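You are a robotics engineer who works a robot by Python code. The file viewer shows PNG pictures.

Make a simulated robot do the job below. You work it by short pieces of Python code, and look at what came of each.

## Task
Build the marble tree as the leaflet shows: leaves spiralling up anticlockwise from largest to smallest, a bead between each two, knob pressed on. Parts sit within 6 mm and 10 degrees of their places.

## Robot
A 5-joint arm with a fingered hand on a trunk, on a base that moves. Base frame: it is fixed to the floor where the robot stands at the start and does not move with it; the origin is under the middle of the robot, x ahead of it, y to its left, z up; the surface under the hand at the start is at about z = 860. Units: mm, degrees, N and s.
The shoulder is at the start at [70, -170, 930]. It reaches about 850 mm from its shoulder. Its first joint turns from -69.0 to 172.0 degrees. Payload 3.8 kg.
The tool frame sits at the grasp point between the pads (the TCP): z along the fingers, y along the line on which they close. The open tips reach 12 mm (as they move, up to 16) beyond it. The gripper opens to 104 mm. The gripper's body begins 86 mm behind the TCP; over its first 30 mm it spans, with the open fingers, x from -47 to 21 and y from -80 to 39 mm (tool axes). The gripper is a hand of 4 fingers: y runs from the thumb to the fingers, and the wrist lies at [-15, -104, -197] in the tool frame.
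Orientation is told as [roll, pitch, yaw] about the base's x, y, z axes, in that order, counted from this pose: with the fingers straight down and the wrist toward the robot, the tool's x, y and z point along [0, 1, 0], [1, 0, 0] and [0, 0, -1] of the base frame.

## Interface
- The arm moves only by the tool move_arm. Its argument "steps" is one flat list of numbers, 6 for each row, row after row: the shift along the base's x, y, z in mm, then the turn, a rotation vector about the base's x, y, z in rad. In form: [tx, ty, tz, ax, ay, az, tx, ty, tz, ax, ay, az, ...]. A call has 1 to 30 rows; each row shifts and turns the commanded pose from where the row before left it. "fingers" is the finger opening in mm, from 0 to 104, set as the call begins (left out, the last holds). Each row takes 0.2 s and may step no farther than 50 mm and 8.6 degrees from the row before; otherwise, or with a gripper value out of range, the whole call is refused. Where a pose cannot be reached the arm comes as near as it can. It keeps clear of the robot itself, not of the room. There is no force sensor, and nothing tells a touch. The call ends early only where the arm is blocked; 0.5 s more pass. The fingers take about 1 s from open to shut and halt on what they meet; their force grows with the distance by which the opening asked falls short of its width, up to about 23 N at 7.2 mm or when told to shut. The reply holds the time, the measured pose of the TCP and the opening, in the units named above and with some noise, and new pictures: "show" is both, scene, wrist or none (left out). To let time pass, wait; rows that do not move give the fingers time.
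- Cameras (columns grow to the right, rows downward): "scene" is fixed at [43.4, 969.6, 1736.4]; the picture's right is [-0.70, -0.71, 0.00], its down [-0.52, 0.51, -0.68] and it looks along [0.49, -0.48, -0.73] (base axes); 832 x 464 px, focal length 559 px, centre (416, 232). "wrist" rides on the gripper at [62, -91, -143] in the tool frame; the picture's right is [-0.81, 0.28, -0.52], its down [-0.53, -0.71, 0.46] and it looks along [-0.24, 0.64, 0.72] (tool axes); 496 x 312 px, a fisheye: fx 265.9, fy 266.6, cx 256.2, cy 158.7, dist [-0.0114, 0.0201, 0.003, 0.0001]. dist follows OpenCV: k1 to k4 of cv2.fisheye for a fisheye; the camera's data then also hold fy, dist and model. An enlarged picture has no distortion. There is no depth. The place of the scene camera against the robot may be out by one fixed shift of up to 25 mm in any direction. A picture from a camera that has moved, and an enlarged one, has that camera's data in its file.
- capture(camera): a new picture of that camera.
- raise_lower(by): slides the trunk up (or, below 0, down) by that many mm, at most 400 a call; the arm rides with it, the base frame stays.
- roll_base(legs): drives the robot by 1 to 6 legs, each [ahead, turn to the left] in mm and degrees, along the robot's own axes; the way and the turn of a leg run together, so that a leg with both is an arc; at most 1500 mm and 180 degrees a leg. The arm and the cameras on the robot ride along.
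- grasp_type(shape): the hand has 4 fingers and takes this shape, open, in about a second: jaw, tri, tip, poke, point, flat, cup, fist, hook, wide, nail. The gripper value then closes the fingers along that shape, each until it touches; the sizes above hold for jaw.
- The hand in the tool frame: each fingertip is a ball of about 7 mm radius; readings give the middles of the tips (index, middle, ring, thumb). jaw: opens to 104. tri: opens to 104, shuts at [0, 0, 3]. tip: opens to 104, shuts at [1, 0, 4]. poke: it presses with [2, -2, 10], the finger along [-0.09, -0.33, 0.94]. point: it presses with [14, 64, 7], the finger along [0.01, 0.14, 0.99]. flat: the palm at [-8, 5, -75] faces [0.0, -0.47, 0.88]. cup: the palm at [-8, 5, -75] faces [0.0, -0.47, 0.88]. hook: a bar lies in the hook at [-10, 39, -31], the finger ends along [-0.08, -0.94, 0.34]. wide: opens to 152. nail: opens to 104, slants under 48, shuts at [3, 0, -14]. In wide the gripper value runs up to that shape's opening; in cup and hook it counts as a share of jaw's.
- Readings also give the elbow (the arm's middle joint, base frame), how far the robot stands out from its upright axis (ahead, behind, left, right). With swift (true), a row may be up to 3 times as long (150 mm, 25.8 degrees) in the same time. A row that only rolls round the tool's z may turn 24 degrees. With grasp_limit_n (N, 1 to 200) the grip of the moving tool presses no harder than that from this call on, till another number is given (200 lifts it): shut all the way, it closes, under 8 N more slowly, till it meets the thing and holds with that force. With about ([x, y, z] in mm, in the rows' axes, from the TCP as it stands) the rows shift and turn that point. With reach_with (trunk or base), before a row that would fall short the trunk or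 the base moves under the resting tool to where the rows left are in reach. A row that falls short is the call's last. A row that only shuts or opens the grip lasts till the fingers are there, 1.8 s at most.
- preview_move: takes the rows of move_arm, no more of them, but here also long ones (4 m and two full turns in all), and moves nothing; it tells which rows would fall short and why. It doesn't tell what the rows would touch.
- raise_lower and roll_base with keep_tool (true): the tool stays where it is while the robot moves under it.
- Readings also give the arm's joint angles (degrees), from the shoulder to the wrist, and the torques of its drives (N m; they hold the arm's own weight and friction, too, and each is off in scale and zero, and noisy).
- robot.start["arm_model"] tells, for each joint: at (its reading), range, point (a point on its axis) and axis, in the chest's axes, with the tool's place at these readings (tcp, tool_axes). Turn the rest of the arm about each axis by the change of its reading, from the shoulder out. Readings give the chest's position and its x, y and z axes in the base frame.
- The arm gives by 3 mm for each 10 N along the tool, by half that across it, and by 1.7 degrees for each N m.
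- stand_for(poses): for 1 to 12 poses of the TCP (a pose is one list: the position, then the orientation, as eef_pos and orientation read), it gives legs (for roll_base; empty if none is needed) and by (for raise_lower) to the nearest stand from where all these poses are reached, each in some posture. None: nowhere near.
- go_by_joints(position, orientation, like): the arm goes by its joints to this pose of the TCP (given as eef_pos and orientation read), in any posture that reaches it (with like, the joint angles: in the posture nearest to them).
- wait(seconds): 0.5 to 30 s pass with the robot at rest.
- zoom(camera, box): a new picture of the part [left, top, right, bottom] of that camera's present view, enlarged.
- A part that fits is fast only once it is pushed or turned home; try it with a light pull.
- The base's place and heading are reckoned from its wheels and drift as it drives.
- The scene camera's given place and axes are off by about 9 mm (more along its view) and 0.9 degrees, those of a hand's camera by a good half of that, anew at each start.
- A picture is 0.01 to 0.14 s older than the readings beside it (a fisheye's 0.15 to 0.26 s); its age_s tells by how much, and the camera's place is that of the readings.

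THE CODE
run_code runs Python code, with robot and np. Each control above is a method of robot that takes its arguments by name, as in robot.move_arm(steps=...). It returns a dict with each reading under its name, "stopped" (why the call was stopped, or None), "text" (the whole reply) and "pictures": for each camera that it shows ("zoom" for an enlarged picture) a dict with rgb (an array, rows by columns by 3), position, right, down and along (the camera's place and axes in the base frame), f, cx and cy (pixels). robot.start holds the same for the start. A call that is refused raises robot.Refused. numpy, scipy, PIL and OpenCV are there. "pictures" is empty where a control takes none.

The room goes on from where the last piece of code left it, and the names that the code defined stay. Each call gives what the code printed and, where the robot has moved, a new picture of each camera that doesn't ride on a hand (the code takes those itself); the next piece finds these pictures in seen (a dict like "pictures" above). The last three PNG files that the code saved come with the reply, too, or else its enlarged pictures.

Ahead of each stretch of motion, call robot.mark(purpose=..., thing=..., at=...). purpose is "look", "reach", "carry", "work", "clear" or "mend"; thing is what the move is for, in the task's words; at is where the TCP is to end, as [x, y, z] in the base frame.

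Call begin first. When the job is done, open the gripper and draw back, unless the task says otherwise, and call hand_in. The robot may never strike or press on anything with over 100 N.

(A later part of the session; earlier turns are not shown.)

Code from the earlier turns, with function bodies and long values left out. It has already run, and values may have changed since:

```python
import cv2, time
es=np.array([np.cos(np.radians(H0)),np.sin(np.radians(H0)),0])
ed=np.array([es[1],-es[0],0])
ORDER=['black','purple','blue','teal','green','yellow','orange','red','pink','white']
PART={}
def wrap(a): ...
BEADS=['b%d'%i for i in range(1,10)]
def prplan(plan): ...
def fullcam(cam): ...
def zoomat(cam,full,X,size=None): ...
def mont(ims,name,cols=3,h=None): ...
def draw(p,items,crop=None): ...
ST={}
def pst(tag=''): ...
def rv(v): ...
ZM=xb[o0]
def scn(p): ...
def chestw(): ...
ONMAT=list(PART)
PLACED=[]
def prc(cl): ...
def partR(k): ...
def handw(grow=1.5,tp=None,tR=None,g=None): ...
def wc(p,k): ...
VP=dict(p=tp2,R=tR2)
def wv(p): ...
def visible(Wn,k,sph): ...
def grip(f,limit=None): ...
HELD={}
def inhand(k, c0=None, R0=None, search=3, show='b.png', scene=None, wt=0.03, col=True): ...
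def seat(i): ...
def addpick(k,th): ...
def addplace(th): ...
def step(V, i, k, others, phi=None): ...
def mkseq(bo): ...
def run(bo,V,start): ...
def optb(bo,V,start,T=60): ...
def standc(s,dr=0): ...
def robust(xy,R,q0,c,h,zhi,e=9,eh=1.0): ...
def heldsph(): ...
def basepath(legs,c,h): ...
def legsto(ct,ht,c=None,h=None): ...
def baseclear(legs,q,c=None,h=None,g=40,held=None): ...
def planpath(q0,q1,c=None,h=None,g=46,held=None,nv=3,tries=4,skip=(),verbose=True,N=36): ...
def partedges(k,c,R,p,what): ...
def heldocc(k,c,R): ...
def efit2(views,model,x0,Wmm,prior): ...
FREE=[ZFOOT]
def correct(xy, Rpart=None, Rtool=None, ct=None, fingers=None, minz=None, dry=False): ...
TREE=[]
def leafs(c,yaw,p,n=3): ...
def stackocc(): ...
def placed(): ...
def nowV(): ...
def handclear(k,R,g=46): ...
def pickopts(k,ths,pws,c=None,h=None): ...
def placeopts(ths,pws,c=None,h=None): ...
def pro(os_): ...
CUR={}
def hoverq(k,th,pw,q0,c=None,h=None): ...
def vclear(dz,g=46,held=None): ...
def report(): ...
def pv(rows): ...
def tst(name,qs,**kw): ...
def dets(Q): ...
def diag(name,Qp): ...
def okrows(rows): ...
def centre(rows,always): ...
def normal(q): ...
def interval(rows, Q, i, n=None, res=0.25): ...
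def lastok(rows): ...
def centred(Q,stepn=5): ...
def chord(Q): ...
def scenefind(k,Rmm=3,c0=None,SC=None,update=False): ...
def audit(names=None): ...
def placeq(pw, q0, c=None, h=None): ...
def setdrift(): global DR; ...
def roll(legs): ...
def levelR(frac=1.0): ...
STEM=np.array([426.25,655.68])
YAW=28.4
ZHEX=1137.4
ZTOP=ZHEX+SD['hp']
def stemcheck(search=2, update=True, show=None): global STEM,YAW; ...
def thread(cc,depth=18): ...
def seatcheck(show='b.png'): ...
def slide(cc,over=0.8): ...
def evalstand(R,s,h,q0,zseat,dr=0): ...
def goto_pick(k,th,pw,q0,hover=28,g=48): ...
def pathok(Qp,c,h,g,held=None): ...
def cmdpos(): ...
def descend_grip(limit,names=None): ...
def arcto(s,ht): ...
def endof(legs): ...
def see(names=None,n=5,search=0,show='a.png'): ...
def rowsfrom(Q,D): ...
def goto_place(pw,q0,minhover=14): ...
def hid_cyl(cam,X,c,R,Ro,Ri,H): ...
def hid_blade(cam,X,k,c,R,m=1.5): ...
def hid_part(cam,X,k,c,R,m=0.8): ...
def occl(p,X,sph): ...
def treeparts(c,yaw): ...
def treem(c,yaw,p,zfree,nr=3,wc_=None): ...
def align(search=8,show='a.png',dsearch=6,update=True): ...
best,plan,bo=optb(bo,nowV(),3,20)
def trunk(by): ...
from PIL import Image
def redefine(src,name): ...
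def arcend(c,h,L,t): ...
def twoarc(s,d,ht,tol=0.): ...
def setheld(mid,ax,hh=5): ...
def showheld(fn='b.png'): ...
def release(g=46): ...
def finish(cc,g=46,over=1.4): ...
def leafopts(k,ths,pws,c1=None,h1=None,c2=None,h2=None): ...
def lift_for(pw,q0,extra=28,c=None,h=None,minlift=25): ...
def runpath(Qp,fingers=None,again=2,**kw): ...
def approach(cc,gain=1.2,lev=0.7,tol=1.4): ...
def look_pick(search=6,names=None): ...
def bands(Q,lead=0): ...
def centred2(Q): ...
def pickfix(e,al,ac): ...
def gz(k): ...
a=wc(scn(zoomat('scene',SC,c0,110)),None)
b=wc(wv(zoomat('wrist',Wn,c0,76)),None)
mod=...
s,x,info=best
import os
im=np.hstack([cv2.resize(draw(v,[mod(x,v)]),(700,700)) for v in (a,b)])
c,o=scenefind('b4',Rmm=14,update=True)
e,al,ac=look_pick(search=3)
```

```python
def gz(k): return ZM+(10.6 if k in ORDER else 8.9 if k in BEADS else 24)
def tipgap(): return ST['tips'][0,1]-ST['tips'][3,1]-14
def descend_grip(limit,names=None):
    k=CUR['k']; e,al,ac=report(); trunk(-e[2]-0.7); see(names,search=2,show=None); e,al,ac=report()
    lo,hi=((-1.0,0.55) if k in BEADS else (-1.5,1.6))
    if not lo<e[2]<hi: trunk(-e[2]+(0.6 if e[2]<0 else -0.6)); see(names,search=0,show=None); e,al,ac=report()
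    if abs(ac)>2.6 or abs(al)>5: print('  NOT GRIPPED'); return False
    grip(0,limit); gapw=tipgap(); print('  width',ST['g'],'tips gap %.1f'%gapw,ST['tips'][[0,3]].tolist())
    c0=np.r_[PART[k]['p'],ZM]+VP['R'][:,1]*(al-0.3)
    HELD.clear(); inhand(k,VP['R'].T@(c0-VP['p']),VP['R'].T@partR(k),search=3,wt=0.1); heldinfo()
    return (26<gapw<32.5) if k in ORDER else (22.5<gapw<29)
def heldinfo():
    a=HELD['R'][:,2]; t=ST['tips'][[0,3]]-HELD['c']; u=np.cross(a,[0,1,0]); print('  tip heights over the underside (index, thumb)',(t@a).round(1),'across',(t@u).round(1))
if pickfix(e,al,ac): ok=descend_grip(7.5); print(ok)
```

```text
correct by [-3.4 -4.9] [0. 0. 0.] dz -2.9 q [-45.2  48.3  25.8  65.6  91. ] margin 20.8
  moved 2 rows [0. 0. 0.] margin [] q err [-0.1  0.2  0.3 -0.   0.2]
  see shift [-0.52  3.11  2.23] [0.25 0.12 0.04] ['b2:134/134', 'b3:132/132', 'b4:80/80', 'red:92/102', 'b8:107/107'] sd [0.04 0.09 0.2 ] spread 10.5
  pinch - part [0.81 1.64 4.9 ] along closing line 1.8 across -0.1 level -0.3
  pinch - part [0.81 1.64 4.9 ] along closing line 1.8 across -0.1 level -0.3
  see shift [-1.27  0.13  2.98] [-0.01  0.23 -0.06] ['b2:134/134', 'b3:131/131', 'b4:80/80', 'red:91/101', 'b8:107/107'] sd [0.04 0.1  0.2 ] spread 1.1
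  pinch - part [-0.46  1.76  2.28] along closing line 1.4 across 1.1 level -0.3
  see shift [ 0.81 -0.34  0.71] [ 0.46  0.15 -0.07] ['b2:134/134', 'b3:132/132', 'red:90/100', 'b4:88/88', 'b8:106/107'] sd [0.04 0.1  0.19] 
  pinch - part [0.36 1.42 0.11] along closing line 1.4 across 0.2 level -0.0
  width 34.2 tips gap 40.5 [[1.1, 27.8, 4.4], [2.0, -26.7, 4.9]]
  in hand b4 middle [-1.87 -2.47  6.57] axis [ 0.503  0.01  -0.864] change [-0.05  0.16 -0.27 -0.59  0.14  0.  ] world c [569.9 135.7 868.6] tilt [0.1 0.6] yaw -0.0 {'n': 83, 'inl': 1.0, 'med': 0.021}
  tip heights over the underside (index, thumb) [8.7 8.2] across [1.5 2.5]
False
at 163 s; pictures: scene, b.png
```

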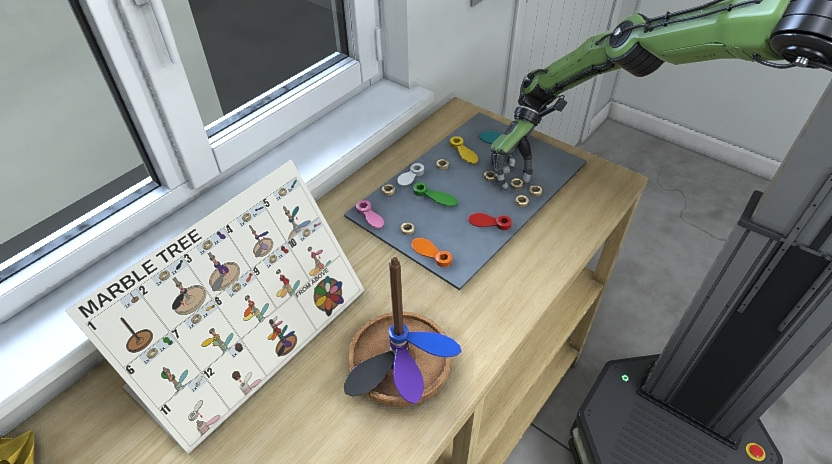

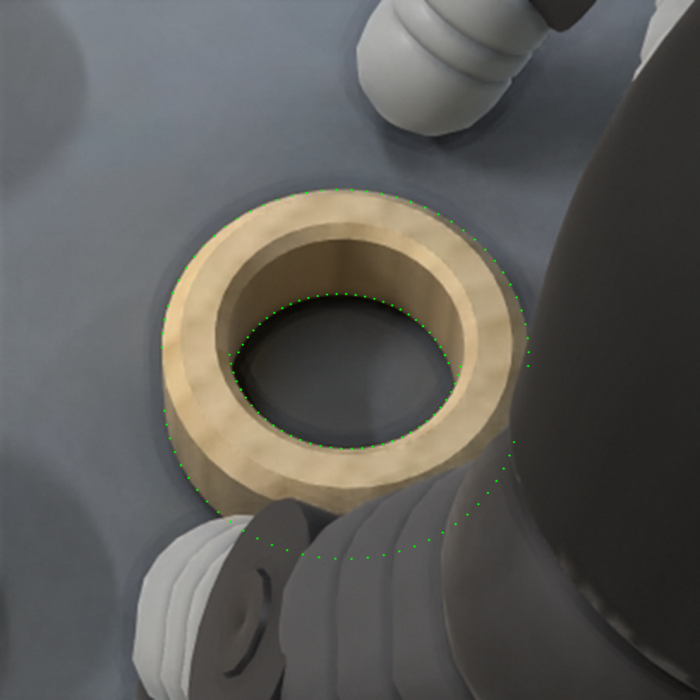

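```python
trunk(1.0); print(ST['g'],tipgap(),ST['tips'][[0,3]].tolist())
inhand('b4',search=3,wt=0.1); heldinfo()
```

```text
23.2 28.099999999999994 [[0.9, 24.2, 4.5], [2.7, -17.9, 3.9]]
  in hand b4 middle [-2.16  3.43  6.45] axis [ 0.504  0.015 -0.864] change [-0.82  2.3  -0.05 -0.32  0.1   0.  ] world c [572.5 141.  869.6] tilt [0.2 0.9] yaw -0.0 {'n': 73, 'inl': 1.0, 'med': 0.027}
  tip heights over the underside (index, thumb) [8.5 9.3] across [1.7 2.9]
at 164 s; pictures: scene, b.png
```

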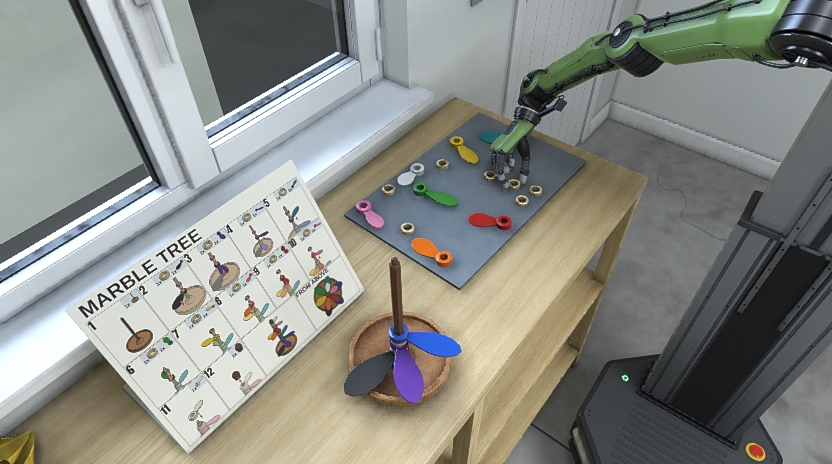

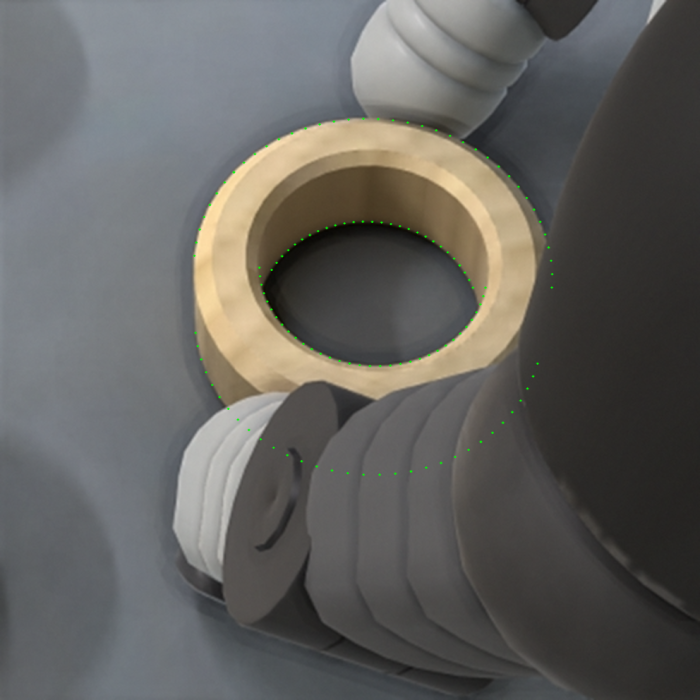

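```python
q2=lift_for(66,[-43,113,80,11,156])
info=inhand('b4',search=5,wt=0.1); heldinfo(); print(ST['tips'][[0,3]],ST['g'])
print(placeq(66,q2)[:2],chestw())
```

```text
place q [-42.5 111.7  81.3   9.7 154.4] chest 1415 now 1415
  lifted 28, tips gap 26.3
  in hand b4 middle [-4.23  5.83  9.5 ] axis [ 0.487 -0.004 -0.873] change [ 0.2   2.26 -3.67  1.45  0.54  0.  ] world c [573.7 143.2 893.8] tilt [ 0.8 -0.6] yaw 0.0 {'n': 66, 'inl': 0.94, 'med': 0.04}
  tip heights over the underside (index, thumb) [11.7 13.4] across [1.1 1.9]
[[  0.   23.1   4.1]
 [  1.5 -17.2   3.2]] 25.9
(array([-44.12537167, 113.17325888,  81.25851315,   9.47007689, 155.56529315]), np.float64(1425.3969623352602)) (array([  -4.14481232,   35.64965484, 1443.6       ]), np.float64(98.10233572728316))
at 165 s; pictures: scene, b.png
```

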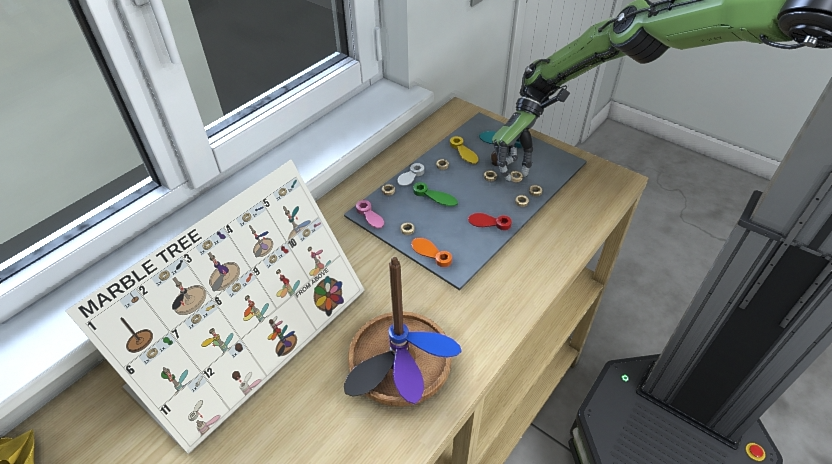

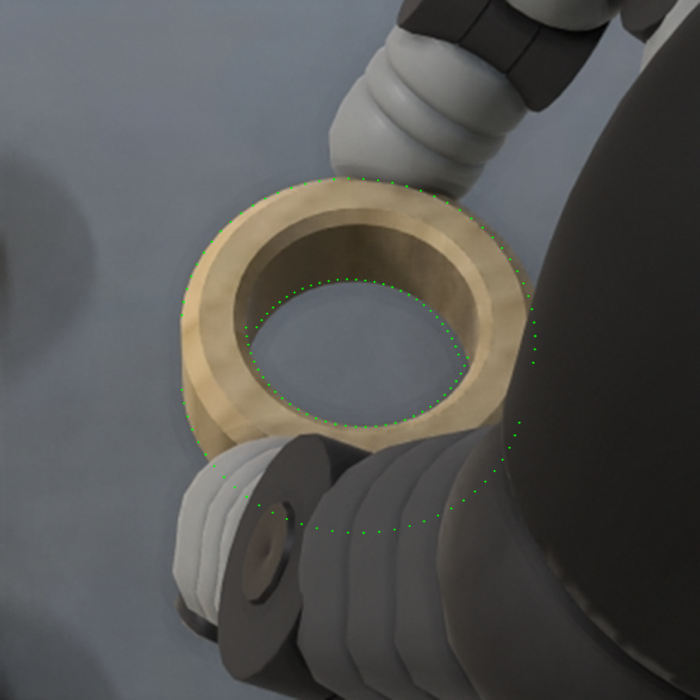

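```python
setheld([-2.16,3.0,6.45],[.504,.015,-.864])
info=inhand('b4',search=0,wt=0.1,col=False); heldinfo()
print(placeq(66,q2)[:2],chestw())
```

```text
in hand b4 middle [-4.15  5.56  9.37] axis [ 0.521 -0.028 -0.853] change [ 1.19  2.18 -3.53  1.79 -2.06  0.  ] world c [573.8 143.  893.9] tilt [-1.8 -0.9] yaw -0.0 {'n': 72, 'inl': 0.92, 'med': 0.117}
  tip heights over the underside (index, thumb) [11.2 13.8] across [0.8 1.6]
(array([-43.27893915, 112.78191658,  79.67598565,  13.02210015, 157.10517325]), np.float64(1416.7407013811544)) (array([  -4.14481232,   35.64965484, 1443.6       ]), np.float64(98.10233572728316))
at 165 s; pictures: b.png
```

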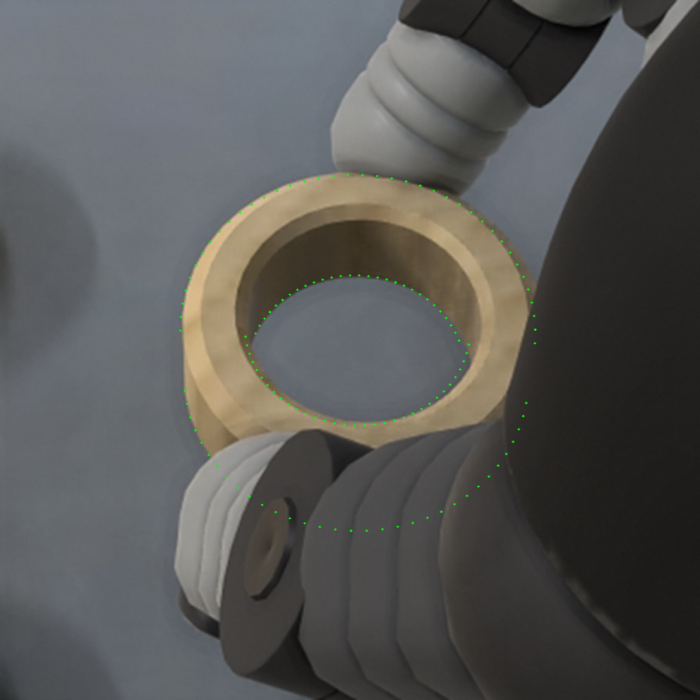

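```python
def inhand2(k,show='b.png',starts=(0,-5,5),wt=0.02,ray=0.0):
    tp,tR=VP['p'],VP['R']; c=tp+tR@HELD['c']; R=tR@HELD['R']; lf=k in ORDER; SC=scn(fullcam('scene')); Wn=wv(fullcam('wrist')); mid=np.array([0,0,7. if lf else 5 if k in BEADS else 20])
    vs=[dict(wc(scn(zoomat('scene',SC,c+R@mid,125)),k if lf else None),tag='shub'),dict(wc(wv(zoomat('wrist',Wn,c+R@mid,76)),k if lf else None),tag='whub')]
    if lf: vs+=[dict(wc(scn(zoomat('scene',SC,c+R@[PART[k]['L']*.55,0,7],160)),k),tag='sblade'),dict(wc(wv(zoomat('wrist',Wn,c+R@[PART[k]['L']*.5,0,7],190)),k),tag='wblade')]
    sph=handw(0,tp,tR); best=None
    def pose(x): A=rv([x[3],x[4],x[5]*lf]); return c+R@mid+x[:3]-A@R@mid,A@R
    mod=lambda x,p: partedges(k,*pose(x),p,p['tag'][1:])
    for t in starts:
        x0=np.r_[0,0,0,tR[:,1]*t]
        x,info,sd=efit2([(v,sph) for v in vs],mod,x0,(2,1.3,.8,.55),lambda x:np.r_[x[:3]*.02,x[3:5]*wt,x[5]*(.01 if lf else 1)])
        s=sum(int(t_.split(':')[1].split('/')[0]) for t_ in info)
        if best is None or s>best[0]: best=(s,x,info,sd)
    s,x,info,sd=best; cc,RR=pose(x); HELD.update(k=k,c=tR.T@(cc-tp),R=tR.T@RR)
    print('  in hand',k,'middle',(HELD['c']+HELD['R']@mid).round(2),'axis',HELD['R'][:,2].round(3),'change',x.round(1),'tilt',np.degrees(np.arcsin(RR[:2,2])).round(1),'yaw %.1f'%np.degrees(np.arctan2(RR[1,0],RR[0,0])),info); heldinfo()
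    if show: mont([cv2.resize(draw(v,[mod(x,v)],None if v['tag'][0]=='w' else 150),(600,600),interpolation=cv2.INTER_AREA) for v in vs[:2]],show,2)
setheld([-2.16,3.0,6.45],[.504,.015,-.864])
see(search=2,show=None); inhand2('b4')
print(placeq(66,q2)[:2],chestw())
```

```text
see shift [-1.63 -0.08 -4.04] [0.29 0.18 0.11] ['b2:134/134', 'b3:131/131', 'red:89/113', 'b8:107/107', 'orange:93/135'] sd [0.05 0.08 0.2 ] spread 0.7
  in hand b4 middle [-3.06  3.68  6.01] axis [ 0.501 -0.002 -0.865] change [ 1.2  0.2 -0.1  0.9 -0.2 -0. ] tilt [0.3 0.1] yaw -0.1 ['shub:87/95', 'whub:65/69']
  tip heights over the underside (index, thumb) [8.2 9.8] across [1.7 2.5]
(array([-43.3200096 , 112.93227839,  80.82169407,  10.4240885 , 155.82392452]), np.float64(1415.2699802179322)) (array([  -4.14481232,   35.64965484, 1443.6       ]), np.float64(98.10233572728316))
at 165 s; pictures: b.png
```

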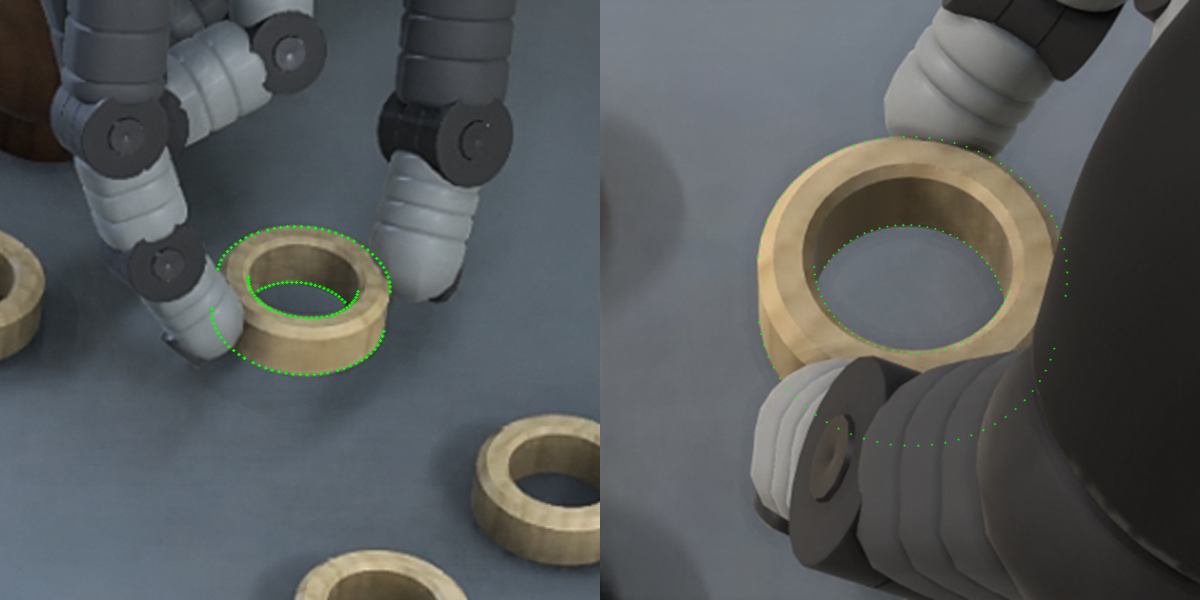

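```python
ok=goto_place(66,q2)
if ok: pst(); cc,RR=align(search=8); heldinfo()
```

```text
place q [-43.3 112.9  80.8  10.4 155.8] hover 28
  path 17 rows, 625 mm (straight 605), worst penalty 0.1 {'table': (14, 0.0), 'wall': (164, 0.59), 'parts': (25, 0.0), 'stem': (17, 1.0), 'tree': (177, 0.63)}
  moved 17 rows [-0.6 -0.9 -0.4] margin ['mean -0.2 slope -0.0 sd 0.4'] q err [-0.4  0.2  0.3 -0.6  0.3]
 t 169.0 tcp [ 415.6  653.6 1187.7] psi 66.4 th 29.8 lev -0.3 q [-43.7 113.1  81.1   9.8 156.1] chest [  -5.4   33.2 1447.2] h 98.84 g 25.5 | fk err [ 0.7 -1.1 -1.7] [-0.1 -0.  -0. ] stopped None
  align: search [-1.5 -0.7 -0.2] (467/454) hand shift [-0.1  2.9 -1.3] [ 0.57  0.09 -0.2 ] in-hand change [ 0.6 -1.2 -1.7] [1.1 0.  0. ] ['shub:117/117', 'whub:70/74', 'wstem:146/169']
  part - stem xy [-0.57  1.16] underside over peg top 28.7 tilt [-0.1 -0.8]  sd [0.14 0.14 0.22 0.47 0.44]
  tip heights over the underside (index, thumb) [6.2 8.1] across [2.1 2.9]
at 169 s; pictures: scene, a.png
```

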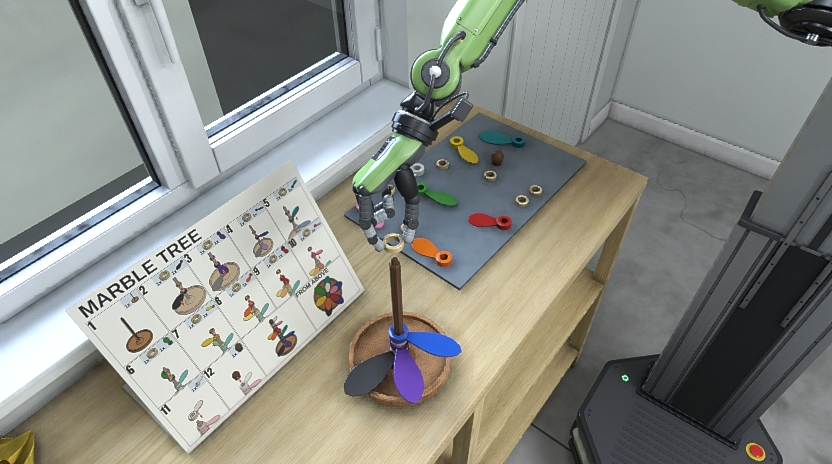

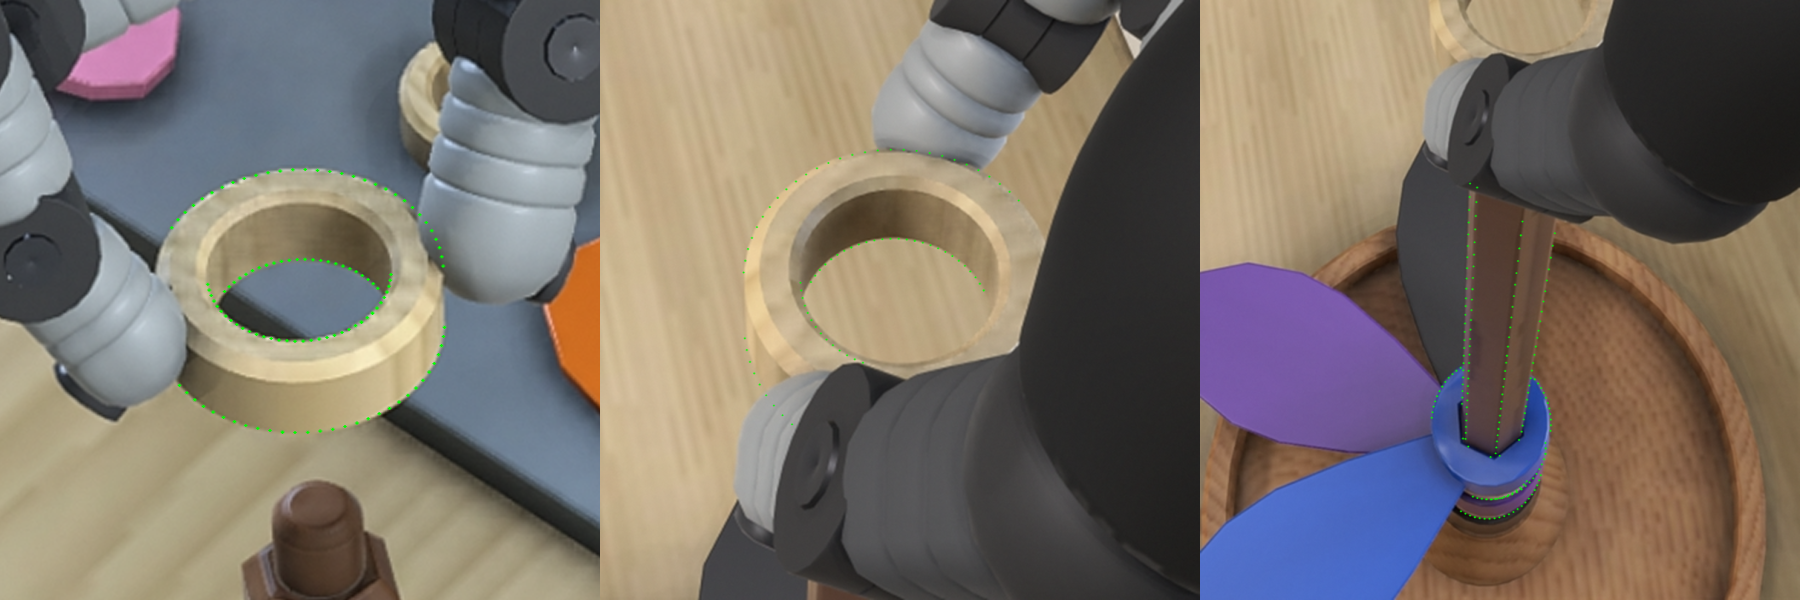

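```python
def approach(cc,gain=1.1,lev=0.7,tol=1.4,fix=1.6):
    k=HELD['k']; RR=VP['R']@HELD['R']; e=cc[:2]-STEM; tilt=np.degrees(np.arccos(RR[2,2]))
    yo=abs(wrap(np.degrees(np.arctan2(RR[1,0],RR[0,0]))-YAW-60*(1+ORDER.index(k)))) if k in ORDER else 0
    if np.linalg.norm(e)>fix or tilt>(2.4 if k in ORDER else 3.5) or yo>1.8:
        if not correct(STEM-(gain-1)*e,levelR(lev if (tilt>1.2 or yo>1) else 0),minz=-(cc[2]-ZTOP+3)): return False,cc
    c_=VP['p']+VP['R']@HELD['c']
    if c_[2]-ZTOP>8: trunk(-(c_[2]-ZTOP-2))
    cc,RR=align(search=3,dsearch=4)
    tilt=np.degrees(np.arccos(RR[2,2])); yo=abs(wrap(np.degrees(np.arctan2(RR[1,0],RR[0,0]))-YAW-60*(1+ORDER.index(k)))) if k in ORDER else 0
    return (np.linalg.norm(cc[:2]-STEM)<tol and tilt<(3 if k in ORDER else 4.5) and yo<2.8),cc
setdrift()
ok,cc=approach(cc)
if ok: ok,cc=thread(cc)
```

```text
drift [ 0.4   3.86 -0.75] base s,d,h 37 1 98.1 residual [ 0.   2.1 -1.3]
  align: search [-2.8  0.1  0.1] (501/425) hand shift [-0.4  2.3  1.4] [ 0.11  0.08 -0.09] in-hand change [ 0.4 -0.6 -0.8] [0.3 0.1 0. ] ['shub:114/118', 'whub:66/75', 'wstem:140/168']
  part - stem xy [-1.2   2.81] underside over peg top 4.3 tilt [-0.1 -1.1]  sd [0.1  0.08 0.14 0.5  0.48]
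at 170 s; pictures: scene, a.png
```

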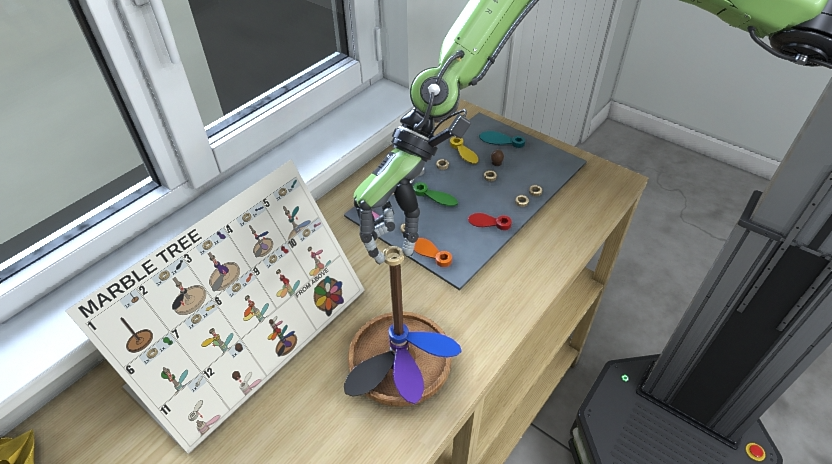

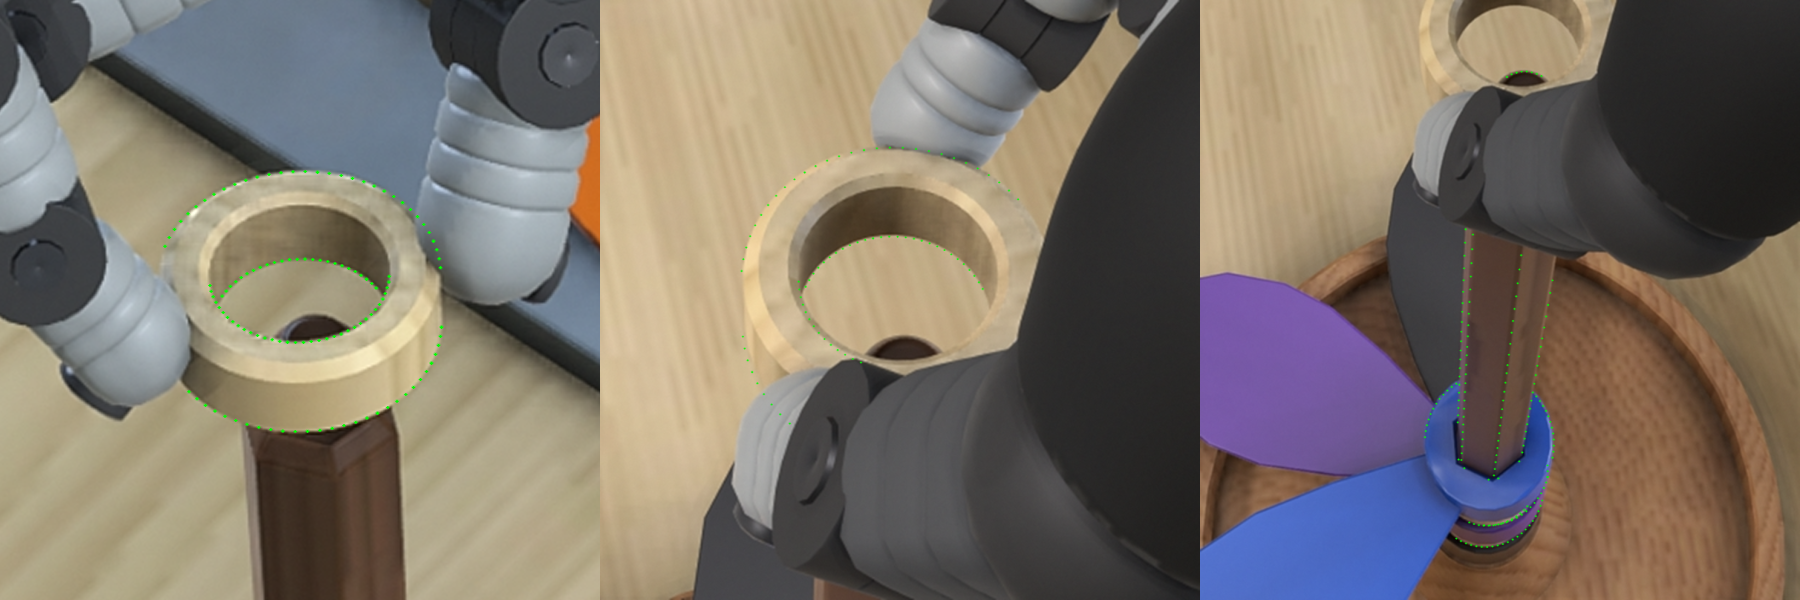

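```python
def fine(cc,gain=1.05,tol=1.4,lev=0.7):
    k=HELD['k']; RR=VP['R']@HELD['R']; e=cc[:2]-STEM
    def errs(RR): return np.degrees(np.arccos(RR[2,2])),(abs(wrap(np.degrees(np.arctan2(RR[1,0],RR[0,0]))-YAW-60*(1+ORDER.index(k)))) if k in ORDER else 0)
    tilt,yo=errs(RR)
    if not correct(STEM-(gain-1)*e,levelR(lev if (tilt>2 or yo>1.5) else 0),minz=-(cc[2]-ZHEX-3)): return False,cc
    cc,RR=align(search=2,dsearch=3); tilt,yo=errs(RR)
    return (np.linalg.norm(cc[:2]-STEM)<tol and tilt<(3 if k in ORDER else 4.5) and yo<2.8),cc
ok,cc=fine(cc)
if ok: ok,cc=thread(cc)
```

```text
correct by [ 1.27 -2.95] [-0.  0. -0.] dz -3.7 q [-43.5 112.4  81.1  10.  155.4] margin 16.6
  moved 1 rows [0. 0. 0.] margin [] q err [ 0.1 -0.2  0.1 -0.1 -0.1]
  align: search [ 1.2 -0.  -0.1] (552/453) hand shift [ 0.1 -1.5 -0.7] [ 0.02 -0.06 -0.14] in-hand change [-0.  -0.   0.1] [-0.2  0.2  0. ] ['shub:116/119', 'whub:70/73', 'wstem:153/176']
  part - stem xy [ 0.16 -1.27] underside over peg top -0.6 tilt [ 0.1 -0.9]  sd [0.09 0.08 0.12 0.52 0.51]
  align: search [-1.3 -0.  -0. ] (505/440) hand shift [-0.1  1.  -0.4] [ 0.11  0.15 -0.03] in-hand change [-0.2  0.2 -0.6] [ 2.4 -0.2  0. ] ['shub:46/52', 'whub:22/25', 'wstem:138/186']
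  part - stem xy [ 0.56 -0.31] underside over peg top -29.1 tilt [-0.1 -3.2]  sd [0.13 0.11 0.21 0.98 0.92]
  threaded slip 0.7 tilt 3.2 [10.08  6.83 -1.5   0.01  0.09]
at 172 s; pictures: scene, a.png
```

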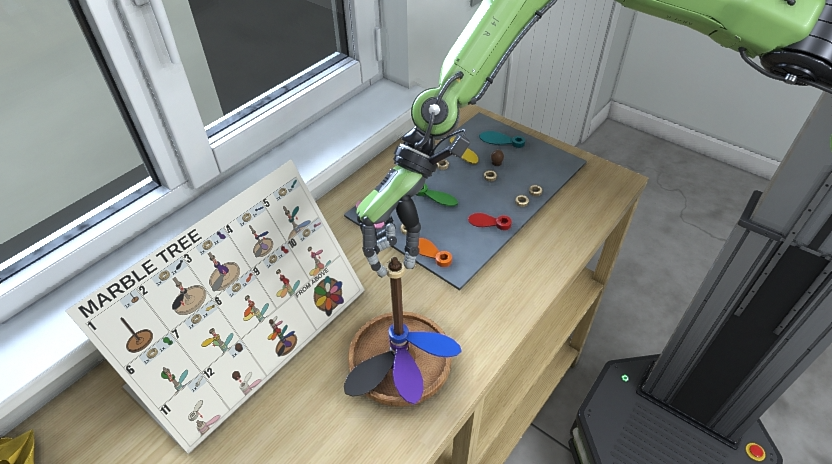

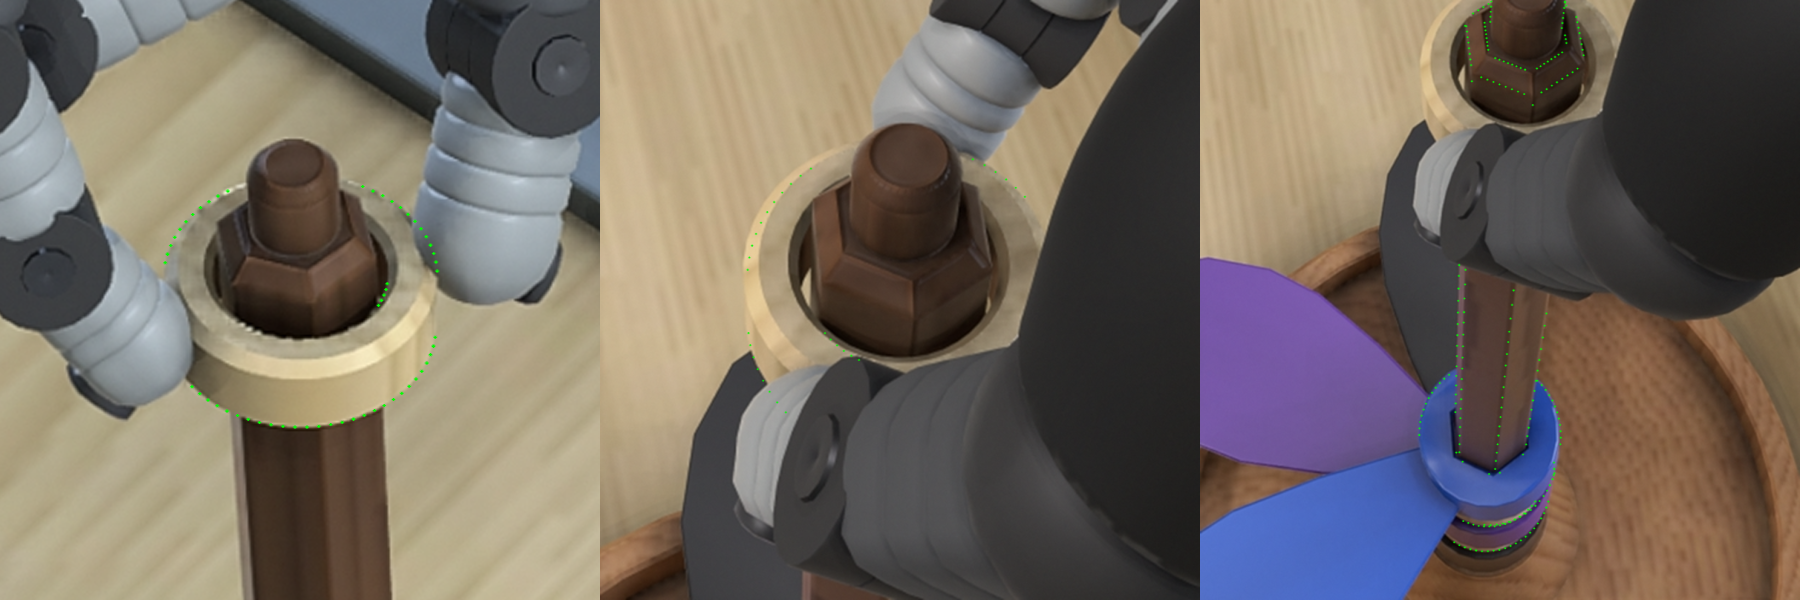

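```python
ok=finish(cc,44)
audit()
best,plan,bo=optb(bo,nowV(),6,25); print(best,bo); prplan(plan)
```

```text
{'table': (95, 1.0), 'wall': (150, 1.0), 'parts': (203, 1.0), 'stem': (1, 0.0), 'tree': (1, 1.0)}
  slid [416.4 651.6 973.9] [ 9.6   6.93 -1.5   0.04  0.07] 25.7
  gap over seat 1.10 [-0.19 -0.29] ['s:73/76']
  gap over seat 1.37 [-0.21 -0.31] ['s:77/82']
  CHECK SEAT
  stem moved by [ 0.03 -0.04  0.06] ['s:122/134']
  stack top 973.6
  audit: teal 0.3 (57%), green 0.2 (21%), yellow 7.8 (7%), orange 0.2 (57%), red 0.4 (85%), pink 0.2 (97%), white 0.6 (81%), b2 0.2 (85%), b3 0.3 (88%), b5 0.3 (79%), b6 1.3 (16%), b7 0.3 (85%), b8 0.9 (7%)
51.35520854133983 ['b1', 'b9', 'b4', 'b5', 'b6', 'b3', 'b8', 'b2', 'b7']
teal   th30 al61 | pick s 380 h 38 psi 267 z 1400 [7, 47, 44, -54, 133]        c0.7 | place s 380 h 76 psi 150 z 1430 [-58, 129, 71, 81, 79]       c1.2
b5     th30 al90 | pick s 380 h 53 psi 228 z 1419 [23, 42, 23, -81, 166]       c0.7 | place s 380 h 61 psi  36 z 1449 [-41, 117, 127, -30, 155]    c0.7
green  th30 al88 | pick s 380 h 61 psi 287 z 1414 [0, 46, 53, -60, 141]        c0.7 | place s 380 h 61 psi  60 z 1436 [-37, 115, 115, 0, 137]      c1.0
b6     th40 al90 | pick s 380 h 61 psi 288 z 1396 [-13, 53, 47, -42, 156]      c0.6 | place s 380 h 61 psi  60 z 1414 [-34, 108, 111, 11, 139]     c1.2
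yellow th40 al88 | pick s 380 h 61 psi 255 z 1319 [20, 57, 13, -52, 149]       c1.1 | place s 380 h 76 psi 120 z 1402 [-47, 115, 75, 75, 106]      c1.2
b3     th30 al90 | pick s 380 h 61 psi  30 z 1406 [-45, 55, 37, 55, 97]        c0.6 | place s 380 h 61 psi  36 z 1449 [-41, 117, 127, -30, 155]    c0.7
orange th35 al58 | pick s 380 h 61 psi 305 z 1264 [-29, 56, 125, -98, 155]     c0.8 | place s 380 h 61 psi  30 z 1439 [-39, 113, 129, -34, 158]    c0.8
b8     th30 al90 | pick s 380 h 61 psi  12 z 1317 [-42, 77, 78, 1, 131]        c0.8 | place s 380 h 61 psi  36 z 1449 [-41, 117, 127, -30, 155]    c0.7
red    th24 al85 | pick s 380 h 61 psi 297 z 1411 [-46, 51, 102, -74, 164]     c0.7 | place s 380 h 61 psi  54 z 1452 [-41, 119, 120, -13, 141]    c0.8
b2     th30 al90 | pick s 380 h 61 psi  18 z 1420 [-38, 50, 22, 59, 100]       c0.7 | place s 380 h 61 psi  36 z 1449 [-41, 117, 127, -30, 155]    c0.7
pink   th35 al52 | pick s 380 h 61 psi 297 z 1277 [12, 49, 68, -73, 128]       c1.2 | place s-100 h128 psi 336 z 1240 [45, 71, 65, -108, 111]      c1.4
b7     th35 al90 | pick s 400 h 68 psi 306 z 1420 [3, 49, 28, -26, 133]        c1.0 | place s 400 h 68 psi  90 z 1465 [-44, 108, 93, 40, 115]      c1.0
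white  th16 al79 | pick s 400 h 68 psi 356 z 1271 [-57, 81, 39, 20, 149]       c1.0 | place s 400 h 68 psi 168 z 1446 [-59, 140, 78, 72, 56]       c1.3
knob   th 8 al90 | pick s 400 h 68 psi 348 z 1414 [-49, 58, 33, 15, 127]       c1.0 | place s 400 h 68 psi 156 z 1466 [-54, 132, 87, 57, 59]       c1.0
at 175 s; pictures: scene, b.png
```

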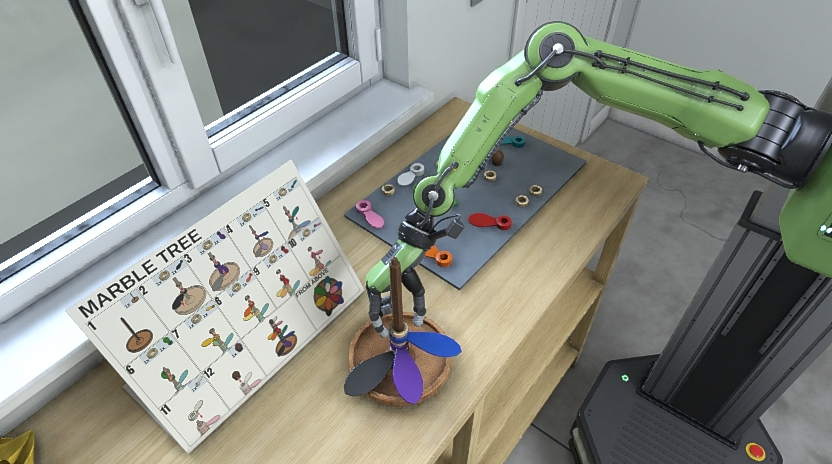

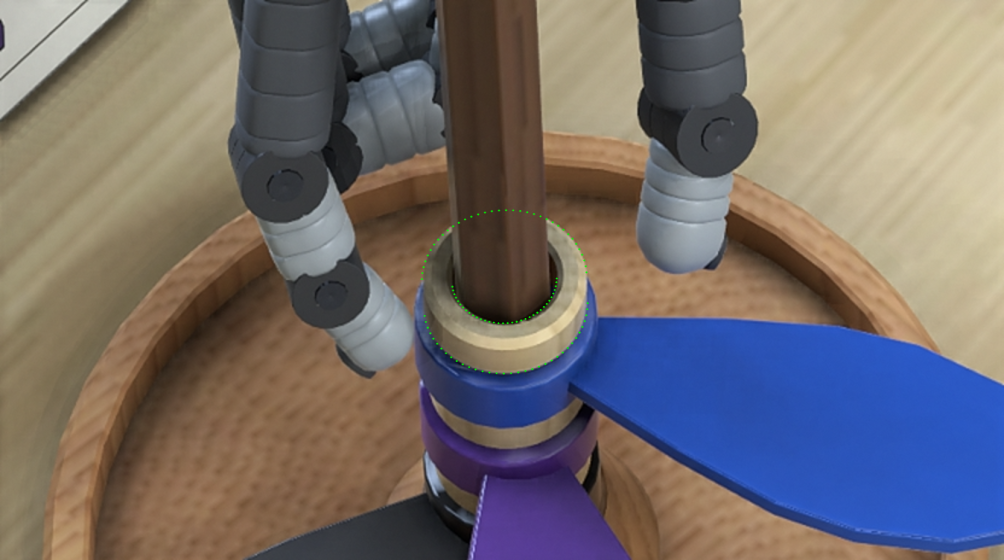

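```python
def bump(dz): FREE[0]+=dz; TREE[-1]=(TREE[-1][0],TREE[-1][1]+[0,0,dz],TREE[-1][2]); PLACED[-1]=(PLACED[-1][0],PLACED[-1][1],FREE[0])
bump(0.5)
for (s1,h1),(s2,h2) in [((380,38),(380,76)),((380,43),(380,80)),((380,34),(380,72))]:
    print(s1,h1,s2,h2)
    _=leafopts('teal',[27,30,34],range(252,285,5),standc(s1),h1,standc(s2),h2)
```

```text
380 38 380 76
  th 27 al 134 pick psi 252 [ 17.  47.  41. -70. 136.] z 1372 c 0.88 mar 36 hc 31 | place psi 135 [-54. 120.  77.  67.  86.] z 1453 c 0.93 mar 11
  th 27 al 134 pick psi 252 [ 17.  47.  41. -70. 136.] z 1372 c 0.88 mar 36 hc 31 | place psi 135 [-18. 134.  58. 109. 118.] z 1077 c 1.03 mar 6
  th 27 al 129 pick psi 257 [ 15.  46.  40. -64. 134.] z 1387 c 0.82 mar 38 hc 32 | place psi 140 [-55. 123.  76.  71.  83.] z 1447 c 0.98 mar 10
  th 27 al 124 pick psi 262 [ 13.  46.  39. -59. 132.] z 1400 c 0.78 mar 37 hc 33 | place psi 145 [-57. 125.  74.  74.  80.] z 1442 c 1.03 mar 9
  th 27 al 119 pick psi 267 [ 11.  46.  38. -53. 129.] z 1412 c 0.76 mar 36 hc 35 | place psi 150 [-58. 128.  73.  76.  77.] z 1441 c 1.07 mar 7
  th 27 al 114 pick psi 272 [ 11.  45.  36. -47. 126.] z 1423 c 0.78 mar 34 hc 36 | place psi 155 [-60. 130.  72.  78.  73.] z 1443 c 1.08 mar 5
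  th 30 al 134 pick psi 252 [ 13.  47.  46. -71. 140.] z 1365 c 0.87 mar 32 hc 31 | place psi 135 [-53. 121.  76.  72.  89.] z 1433 c 1.03 mar 12
  th 30 al 134 pick psi 252 [ 13.  47.  46. -71. 140.] z 1365 c 0.87 mar 32 hc 31 | place psi 135 [-20. 132.  60. 108. 118.] z 1096 c 1.12 mar 6
  th 30 al 129 pick psi 257 [ 11.  47.  46. -65. 138.] z 1380 c 0.80 mar 33 hc 32 | place psi 140 [-54. 124.  74.  75.  86.] z 1426 c 1.10 mar 11
  th 30 al 124 pick psi 262 [  9.  47.  45. -60. 136.] z 1392 c 0.76 mar 35 hc 33 | place psi 145 [-56. 126.  73.  78.  83.] z 1422 c 1.17 mar 10
  th 30 al 119 pick psi 267 [  7.  47.  44. -54. 134.] z 1404 c 0.74 mar 38 hc 35 | place psi 150 [-58. 129.  71.  81.  79.] z 1421 c 1.21 mar 8
  th 30 al 114 pick psi 272 [  6.  47.  42. -48. 131.] z 1414 c 0.74 mar 40 hc 36 | place psi 155 [-60. 131.  70.  83.  75.] z 1425 c 1.22 mar 6
  th 34 al 134 pick psi 252 [  8.  49.  53. -73. 145.] z 1352 c 0.85 mar 26 hc 30 | place psi 135 [-51. 122.  73.  78.  93.] z 1402 c 1.24 mar 14
  th 34 al 134 pick psi 252 [  8.  49.  53. -73. 145.] z 1352 c 0.85 mar 26 hc 30 | place psi 135 [-23. 130.  61. 107. 118.] z 1125 c 1.32 mar 7
  th 34 al 129 pick psi 257 [  6.  49.  53. -67. 144.] z 1365 c 0.78 mar 28 hc 31 | place psi 140 [-52. 125.  72.  82.  91.] z 1394 c 1.38 mar 13
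  th 34 al 129 pick psi 257 [  6.  49.  53. -67. 144.] z 1365 c 0.78 mar 28 hc 31 | place psi 140 [-26. 132.  61. 109. 112.] z 1139 c 1.41 mar 5
  th 34 al 124 pick psi 262 [  3.  49.  52. -62. 142.] z 1377 c 0.73 mar 30 hc 33 | place psi 145 [-54. 127.  70.  85.  87.] z 1389 c 1.49 mar 12
  th 34 al 119 pick psi 267 [  1.  49.  52. -56. 140.] z 1387 c 0.69 mar 31 hc 35 | place psi 150 [-56. 130.  69.  88.  83.] z 1390 c 1.53 mar 10
  th 34 al 114 pick psi 272 [ -0.  49.  51. -50. 138.] z 1396 c 0.68 mar 33 hc 36 | place psi 155 [-59. 132.  67.  89.  79.] z 1397 c 1.49 mar 7
380 43 380 80
  th 34 al 134 pick psi 252 [  8.  48.  39. -62. 149.] z 1396 c 0.68 mar 23 hc 30 | place psi 135 [-57. 117.  71.  76.  89.] z 1453 c 0.89 mar 9
  th 34 al 129 pick psi 257 [  5.  48.  39. -57. 148.] z 1406 c 0.68 mar 24 hc 31 | place psi 140 [-58. 119.  70.  79.  86.] z 1447 c 0.94 mar 7
  th 34 al 124 pick psi 262 [  2.  48.  40. -52. 146.] z 1413 c 0.68 mar 25 hc 33 | place psi 145 [-60. 122.  68.  82.  83.] z 1444 c 0.97 mar 6
380 34 380 72
  th 27 al 134 pick psi 252 [ 17.  47.  53. -80. 132.] z 1323 c 1.15 mar 34 hc 31 | place psi 135 [-47. 126.  79.  71.  91.] z 1390 c 1.52 mar 18
  th 27 al 134 pick psi 252 [ 17.  47.  53. -80. 132.] z 1323 c 1.15 mar 34 hc 31 | place psi 135 [-23. 134.  69.  97. 111.] z 1151 c 1.53 mar 13
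  th 27 al 129 pick psi 257 [ 15.  47.  52. -74. 131.] z 1344 c 1.02 mar 40 hc 32 | place psi 140 [-48. 129.  77.  75.  89.] z 1378 c 1.78 mar 18
  th 27 al 129 pick psi 257 [ 15.  47.  52. -74. 131.] z 1344 c 1.02 mar 40 hc 32 | place psi 140 [-27. 135.  69.  98. 105.] z 1170 c 1.75 mar 12
  th 27 al 104 pick psi 282 [ 11.  44.  38. -40. 116.] z 1424 c 0.94 mar 36 hc 39 | place psi 165 [-59. 140.  70.  86.  68.] z 1398 c 1.71 mar 6
at 175 s; pictures: none, as the robot has not moved
```

```python
legs=twoarc(380,0,38); print(legs); ce,he=endof(legs); print(ce@es,ce@ed,he)
c,h=chestw(); print(c)
for legs_ in (legs,[[343,0],[0,-60]],[[300,3],[45,-63]]):
    ce,he=endof(legs_); print(np.round(legs_),round(ce@es),round(ce@ed),round(he),'d max',max(round(cc_@ed) for cc_,_ in basepath(legs_,c,h)))
    prc(baseclear(legs_,ST['q'],np.r_[c[:2],1455],h,g=44))
ce,he=endof(legs); q1,zc=hoverq('teal',29,262,[9,47,45,-60,136],ce,he); print(q1,zc)
Qp=planpath(ST['q'],q1,np.r_[ce[:2],1455],he,g=48)
```

```text
[[280.5333841128472, 11.153442114611622], [75.88186554024189, -71.25115899117056]]
378.8897409256111 1.3757872497720618 37.999999999999886
[  -5.19447365   35.03663691 1232.1       ]
[[281.  11.]
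 [ 76. -71.]] 379 1 38 d max 1
{'table': (316, 0.0), 'wall': (95, 0.78), 'parts': (302, 1.0), 'stem': (39, 0.0), 'tree': (211, 0.01), 'base': (72, 1.0)}
[[343   0]
 [  0 -60]] 378 -1 38 d max 0
{'table': (316, 0.0), 'wall': (83, 0.78), 'parts': (302, 1.0), 'stem': (38, 0.03), 'tree': (211, 0.03), 'base': (73, 0.0)}
[[300   3]
 [ 45 -63]] 373 12 38 d max 12
{'table': (316, 0.0), 'wall': (84, 0.77), 'parts': (302, 1.0), 'stem': (39, 0.03), 'tree': (211, 0.03), 'base': (61, 1.0)}
[  9.67220055  46.49411285  43.57869818 -59.77478347 134.88479292] 1396.374377046119
  path 16 rows, 403 mm (straight 395), worst penalty 0.0 {'table': (62, 1.0), 'wall': (139, 0.0), 'parts': (49, 1.0), 'stem': (409, 0.0), 'tree': (444, 0.0)}
at 175 s; pictures: none, as the robot has not moved
```

```python
legs=[[305,5.0],[44,-65.1]]; ce,he=endof(legs); print(ce@es,ce@ed,he)
robot.mark(purpose="reach",thing="teal leaf",at=[*PART['teal']['p'].round().tolist(),round(gz('teal'))])
cl=vclear(1450-c[2],44)
trunk(1450-chestw()[0][2]); r=roll(legs); pst()
Wn=wv(fullcam('wrist')); Image.fromarray(Wn['rgb']).resize((992,624)).save('c.png')
sph=handw(0,VP['p'],VP['R']); print({k:round(visible(Wn,k,sph),2) for k in ONMAT if k!='knob'})
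```

```text
376.9884907529832 5.124367352043421 37.997716876558925
{'table': (94, 0.0), 'wall': (149, 0.0), 'parts': (200, 0.0), 'stem': (6, 0.0), 'tree': (-2, 0.0)}
  rolled: asked s,d,h 379 7 38.0 odometry 367 6 36.6
 t 183.5 tcp [ 696.   285.1 1188.6] psi 5.2 th 29.9 lev -0.2 q [-43.5 112.4  81.1  10.  155.4] chest [ -50.1  359.9 1449.4] h 37.39 g 43.3 | fk err [ 0.6  0.  -1.1] [-0.1 -0.   0.1] stopped None
{'teal': np.float64(0.0), 'green': np.float64(1.0), 'yellow': np.float64(1.0), 'orange': np.float64(0.0), 'red': np.float64(0.0), 'pink': np.float64(1.0), 'white': np.float64(0.68), 'b2': np.float64(0.0), 'b3': np.float64(0.0), 'b5': np.float64(0.0), 'b6': np.float64(1.0), 'b7': np.float64(1.0), 'b8': np.float64(1.0)}
at 184 s; pictures: scene, c.png
```

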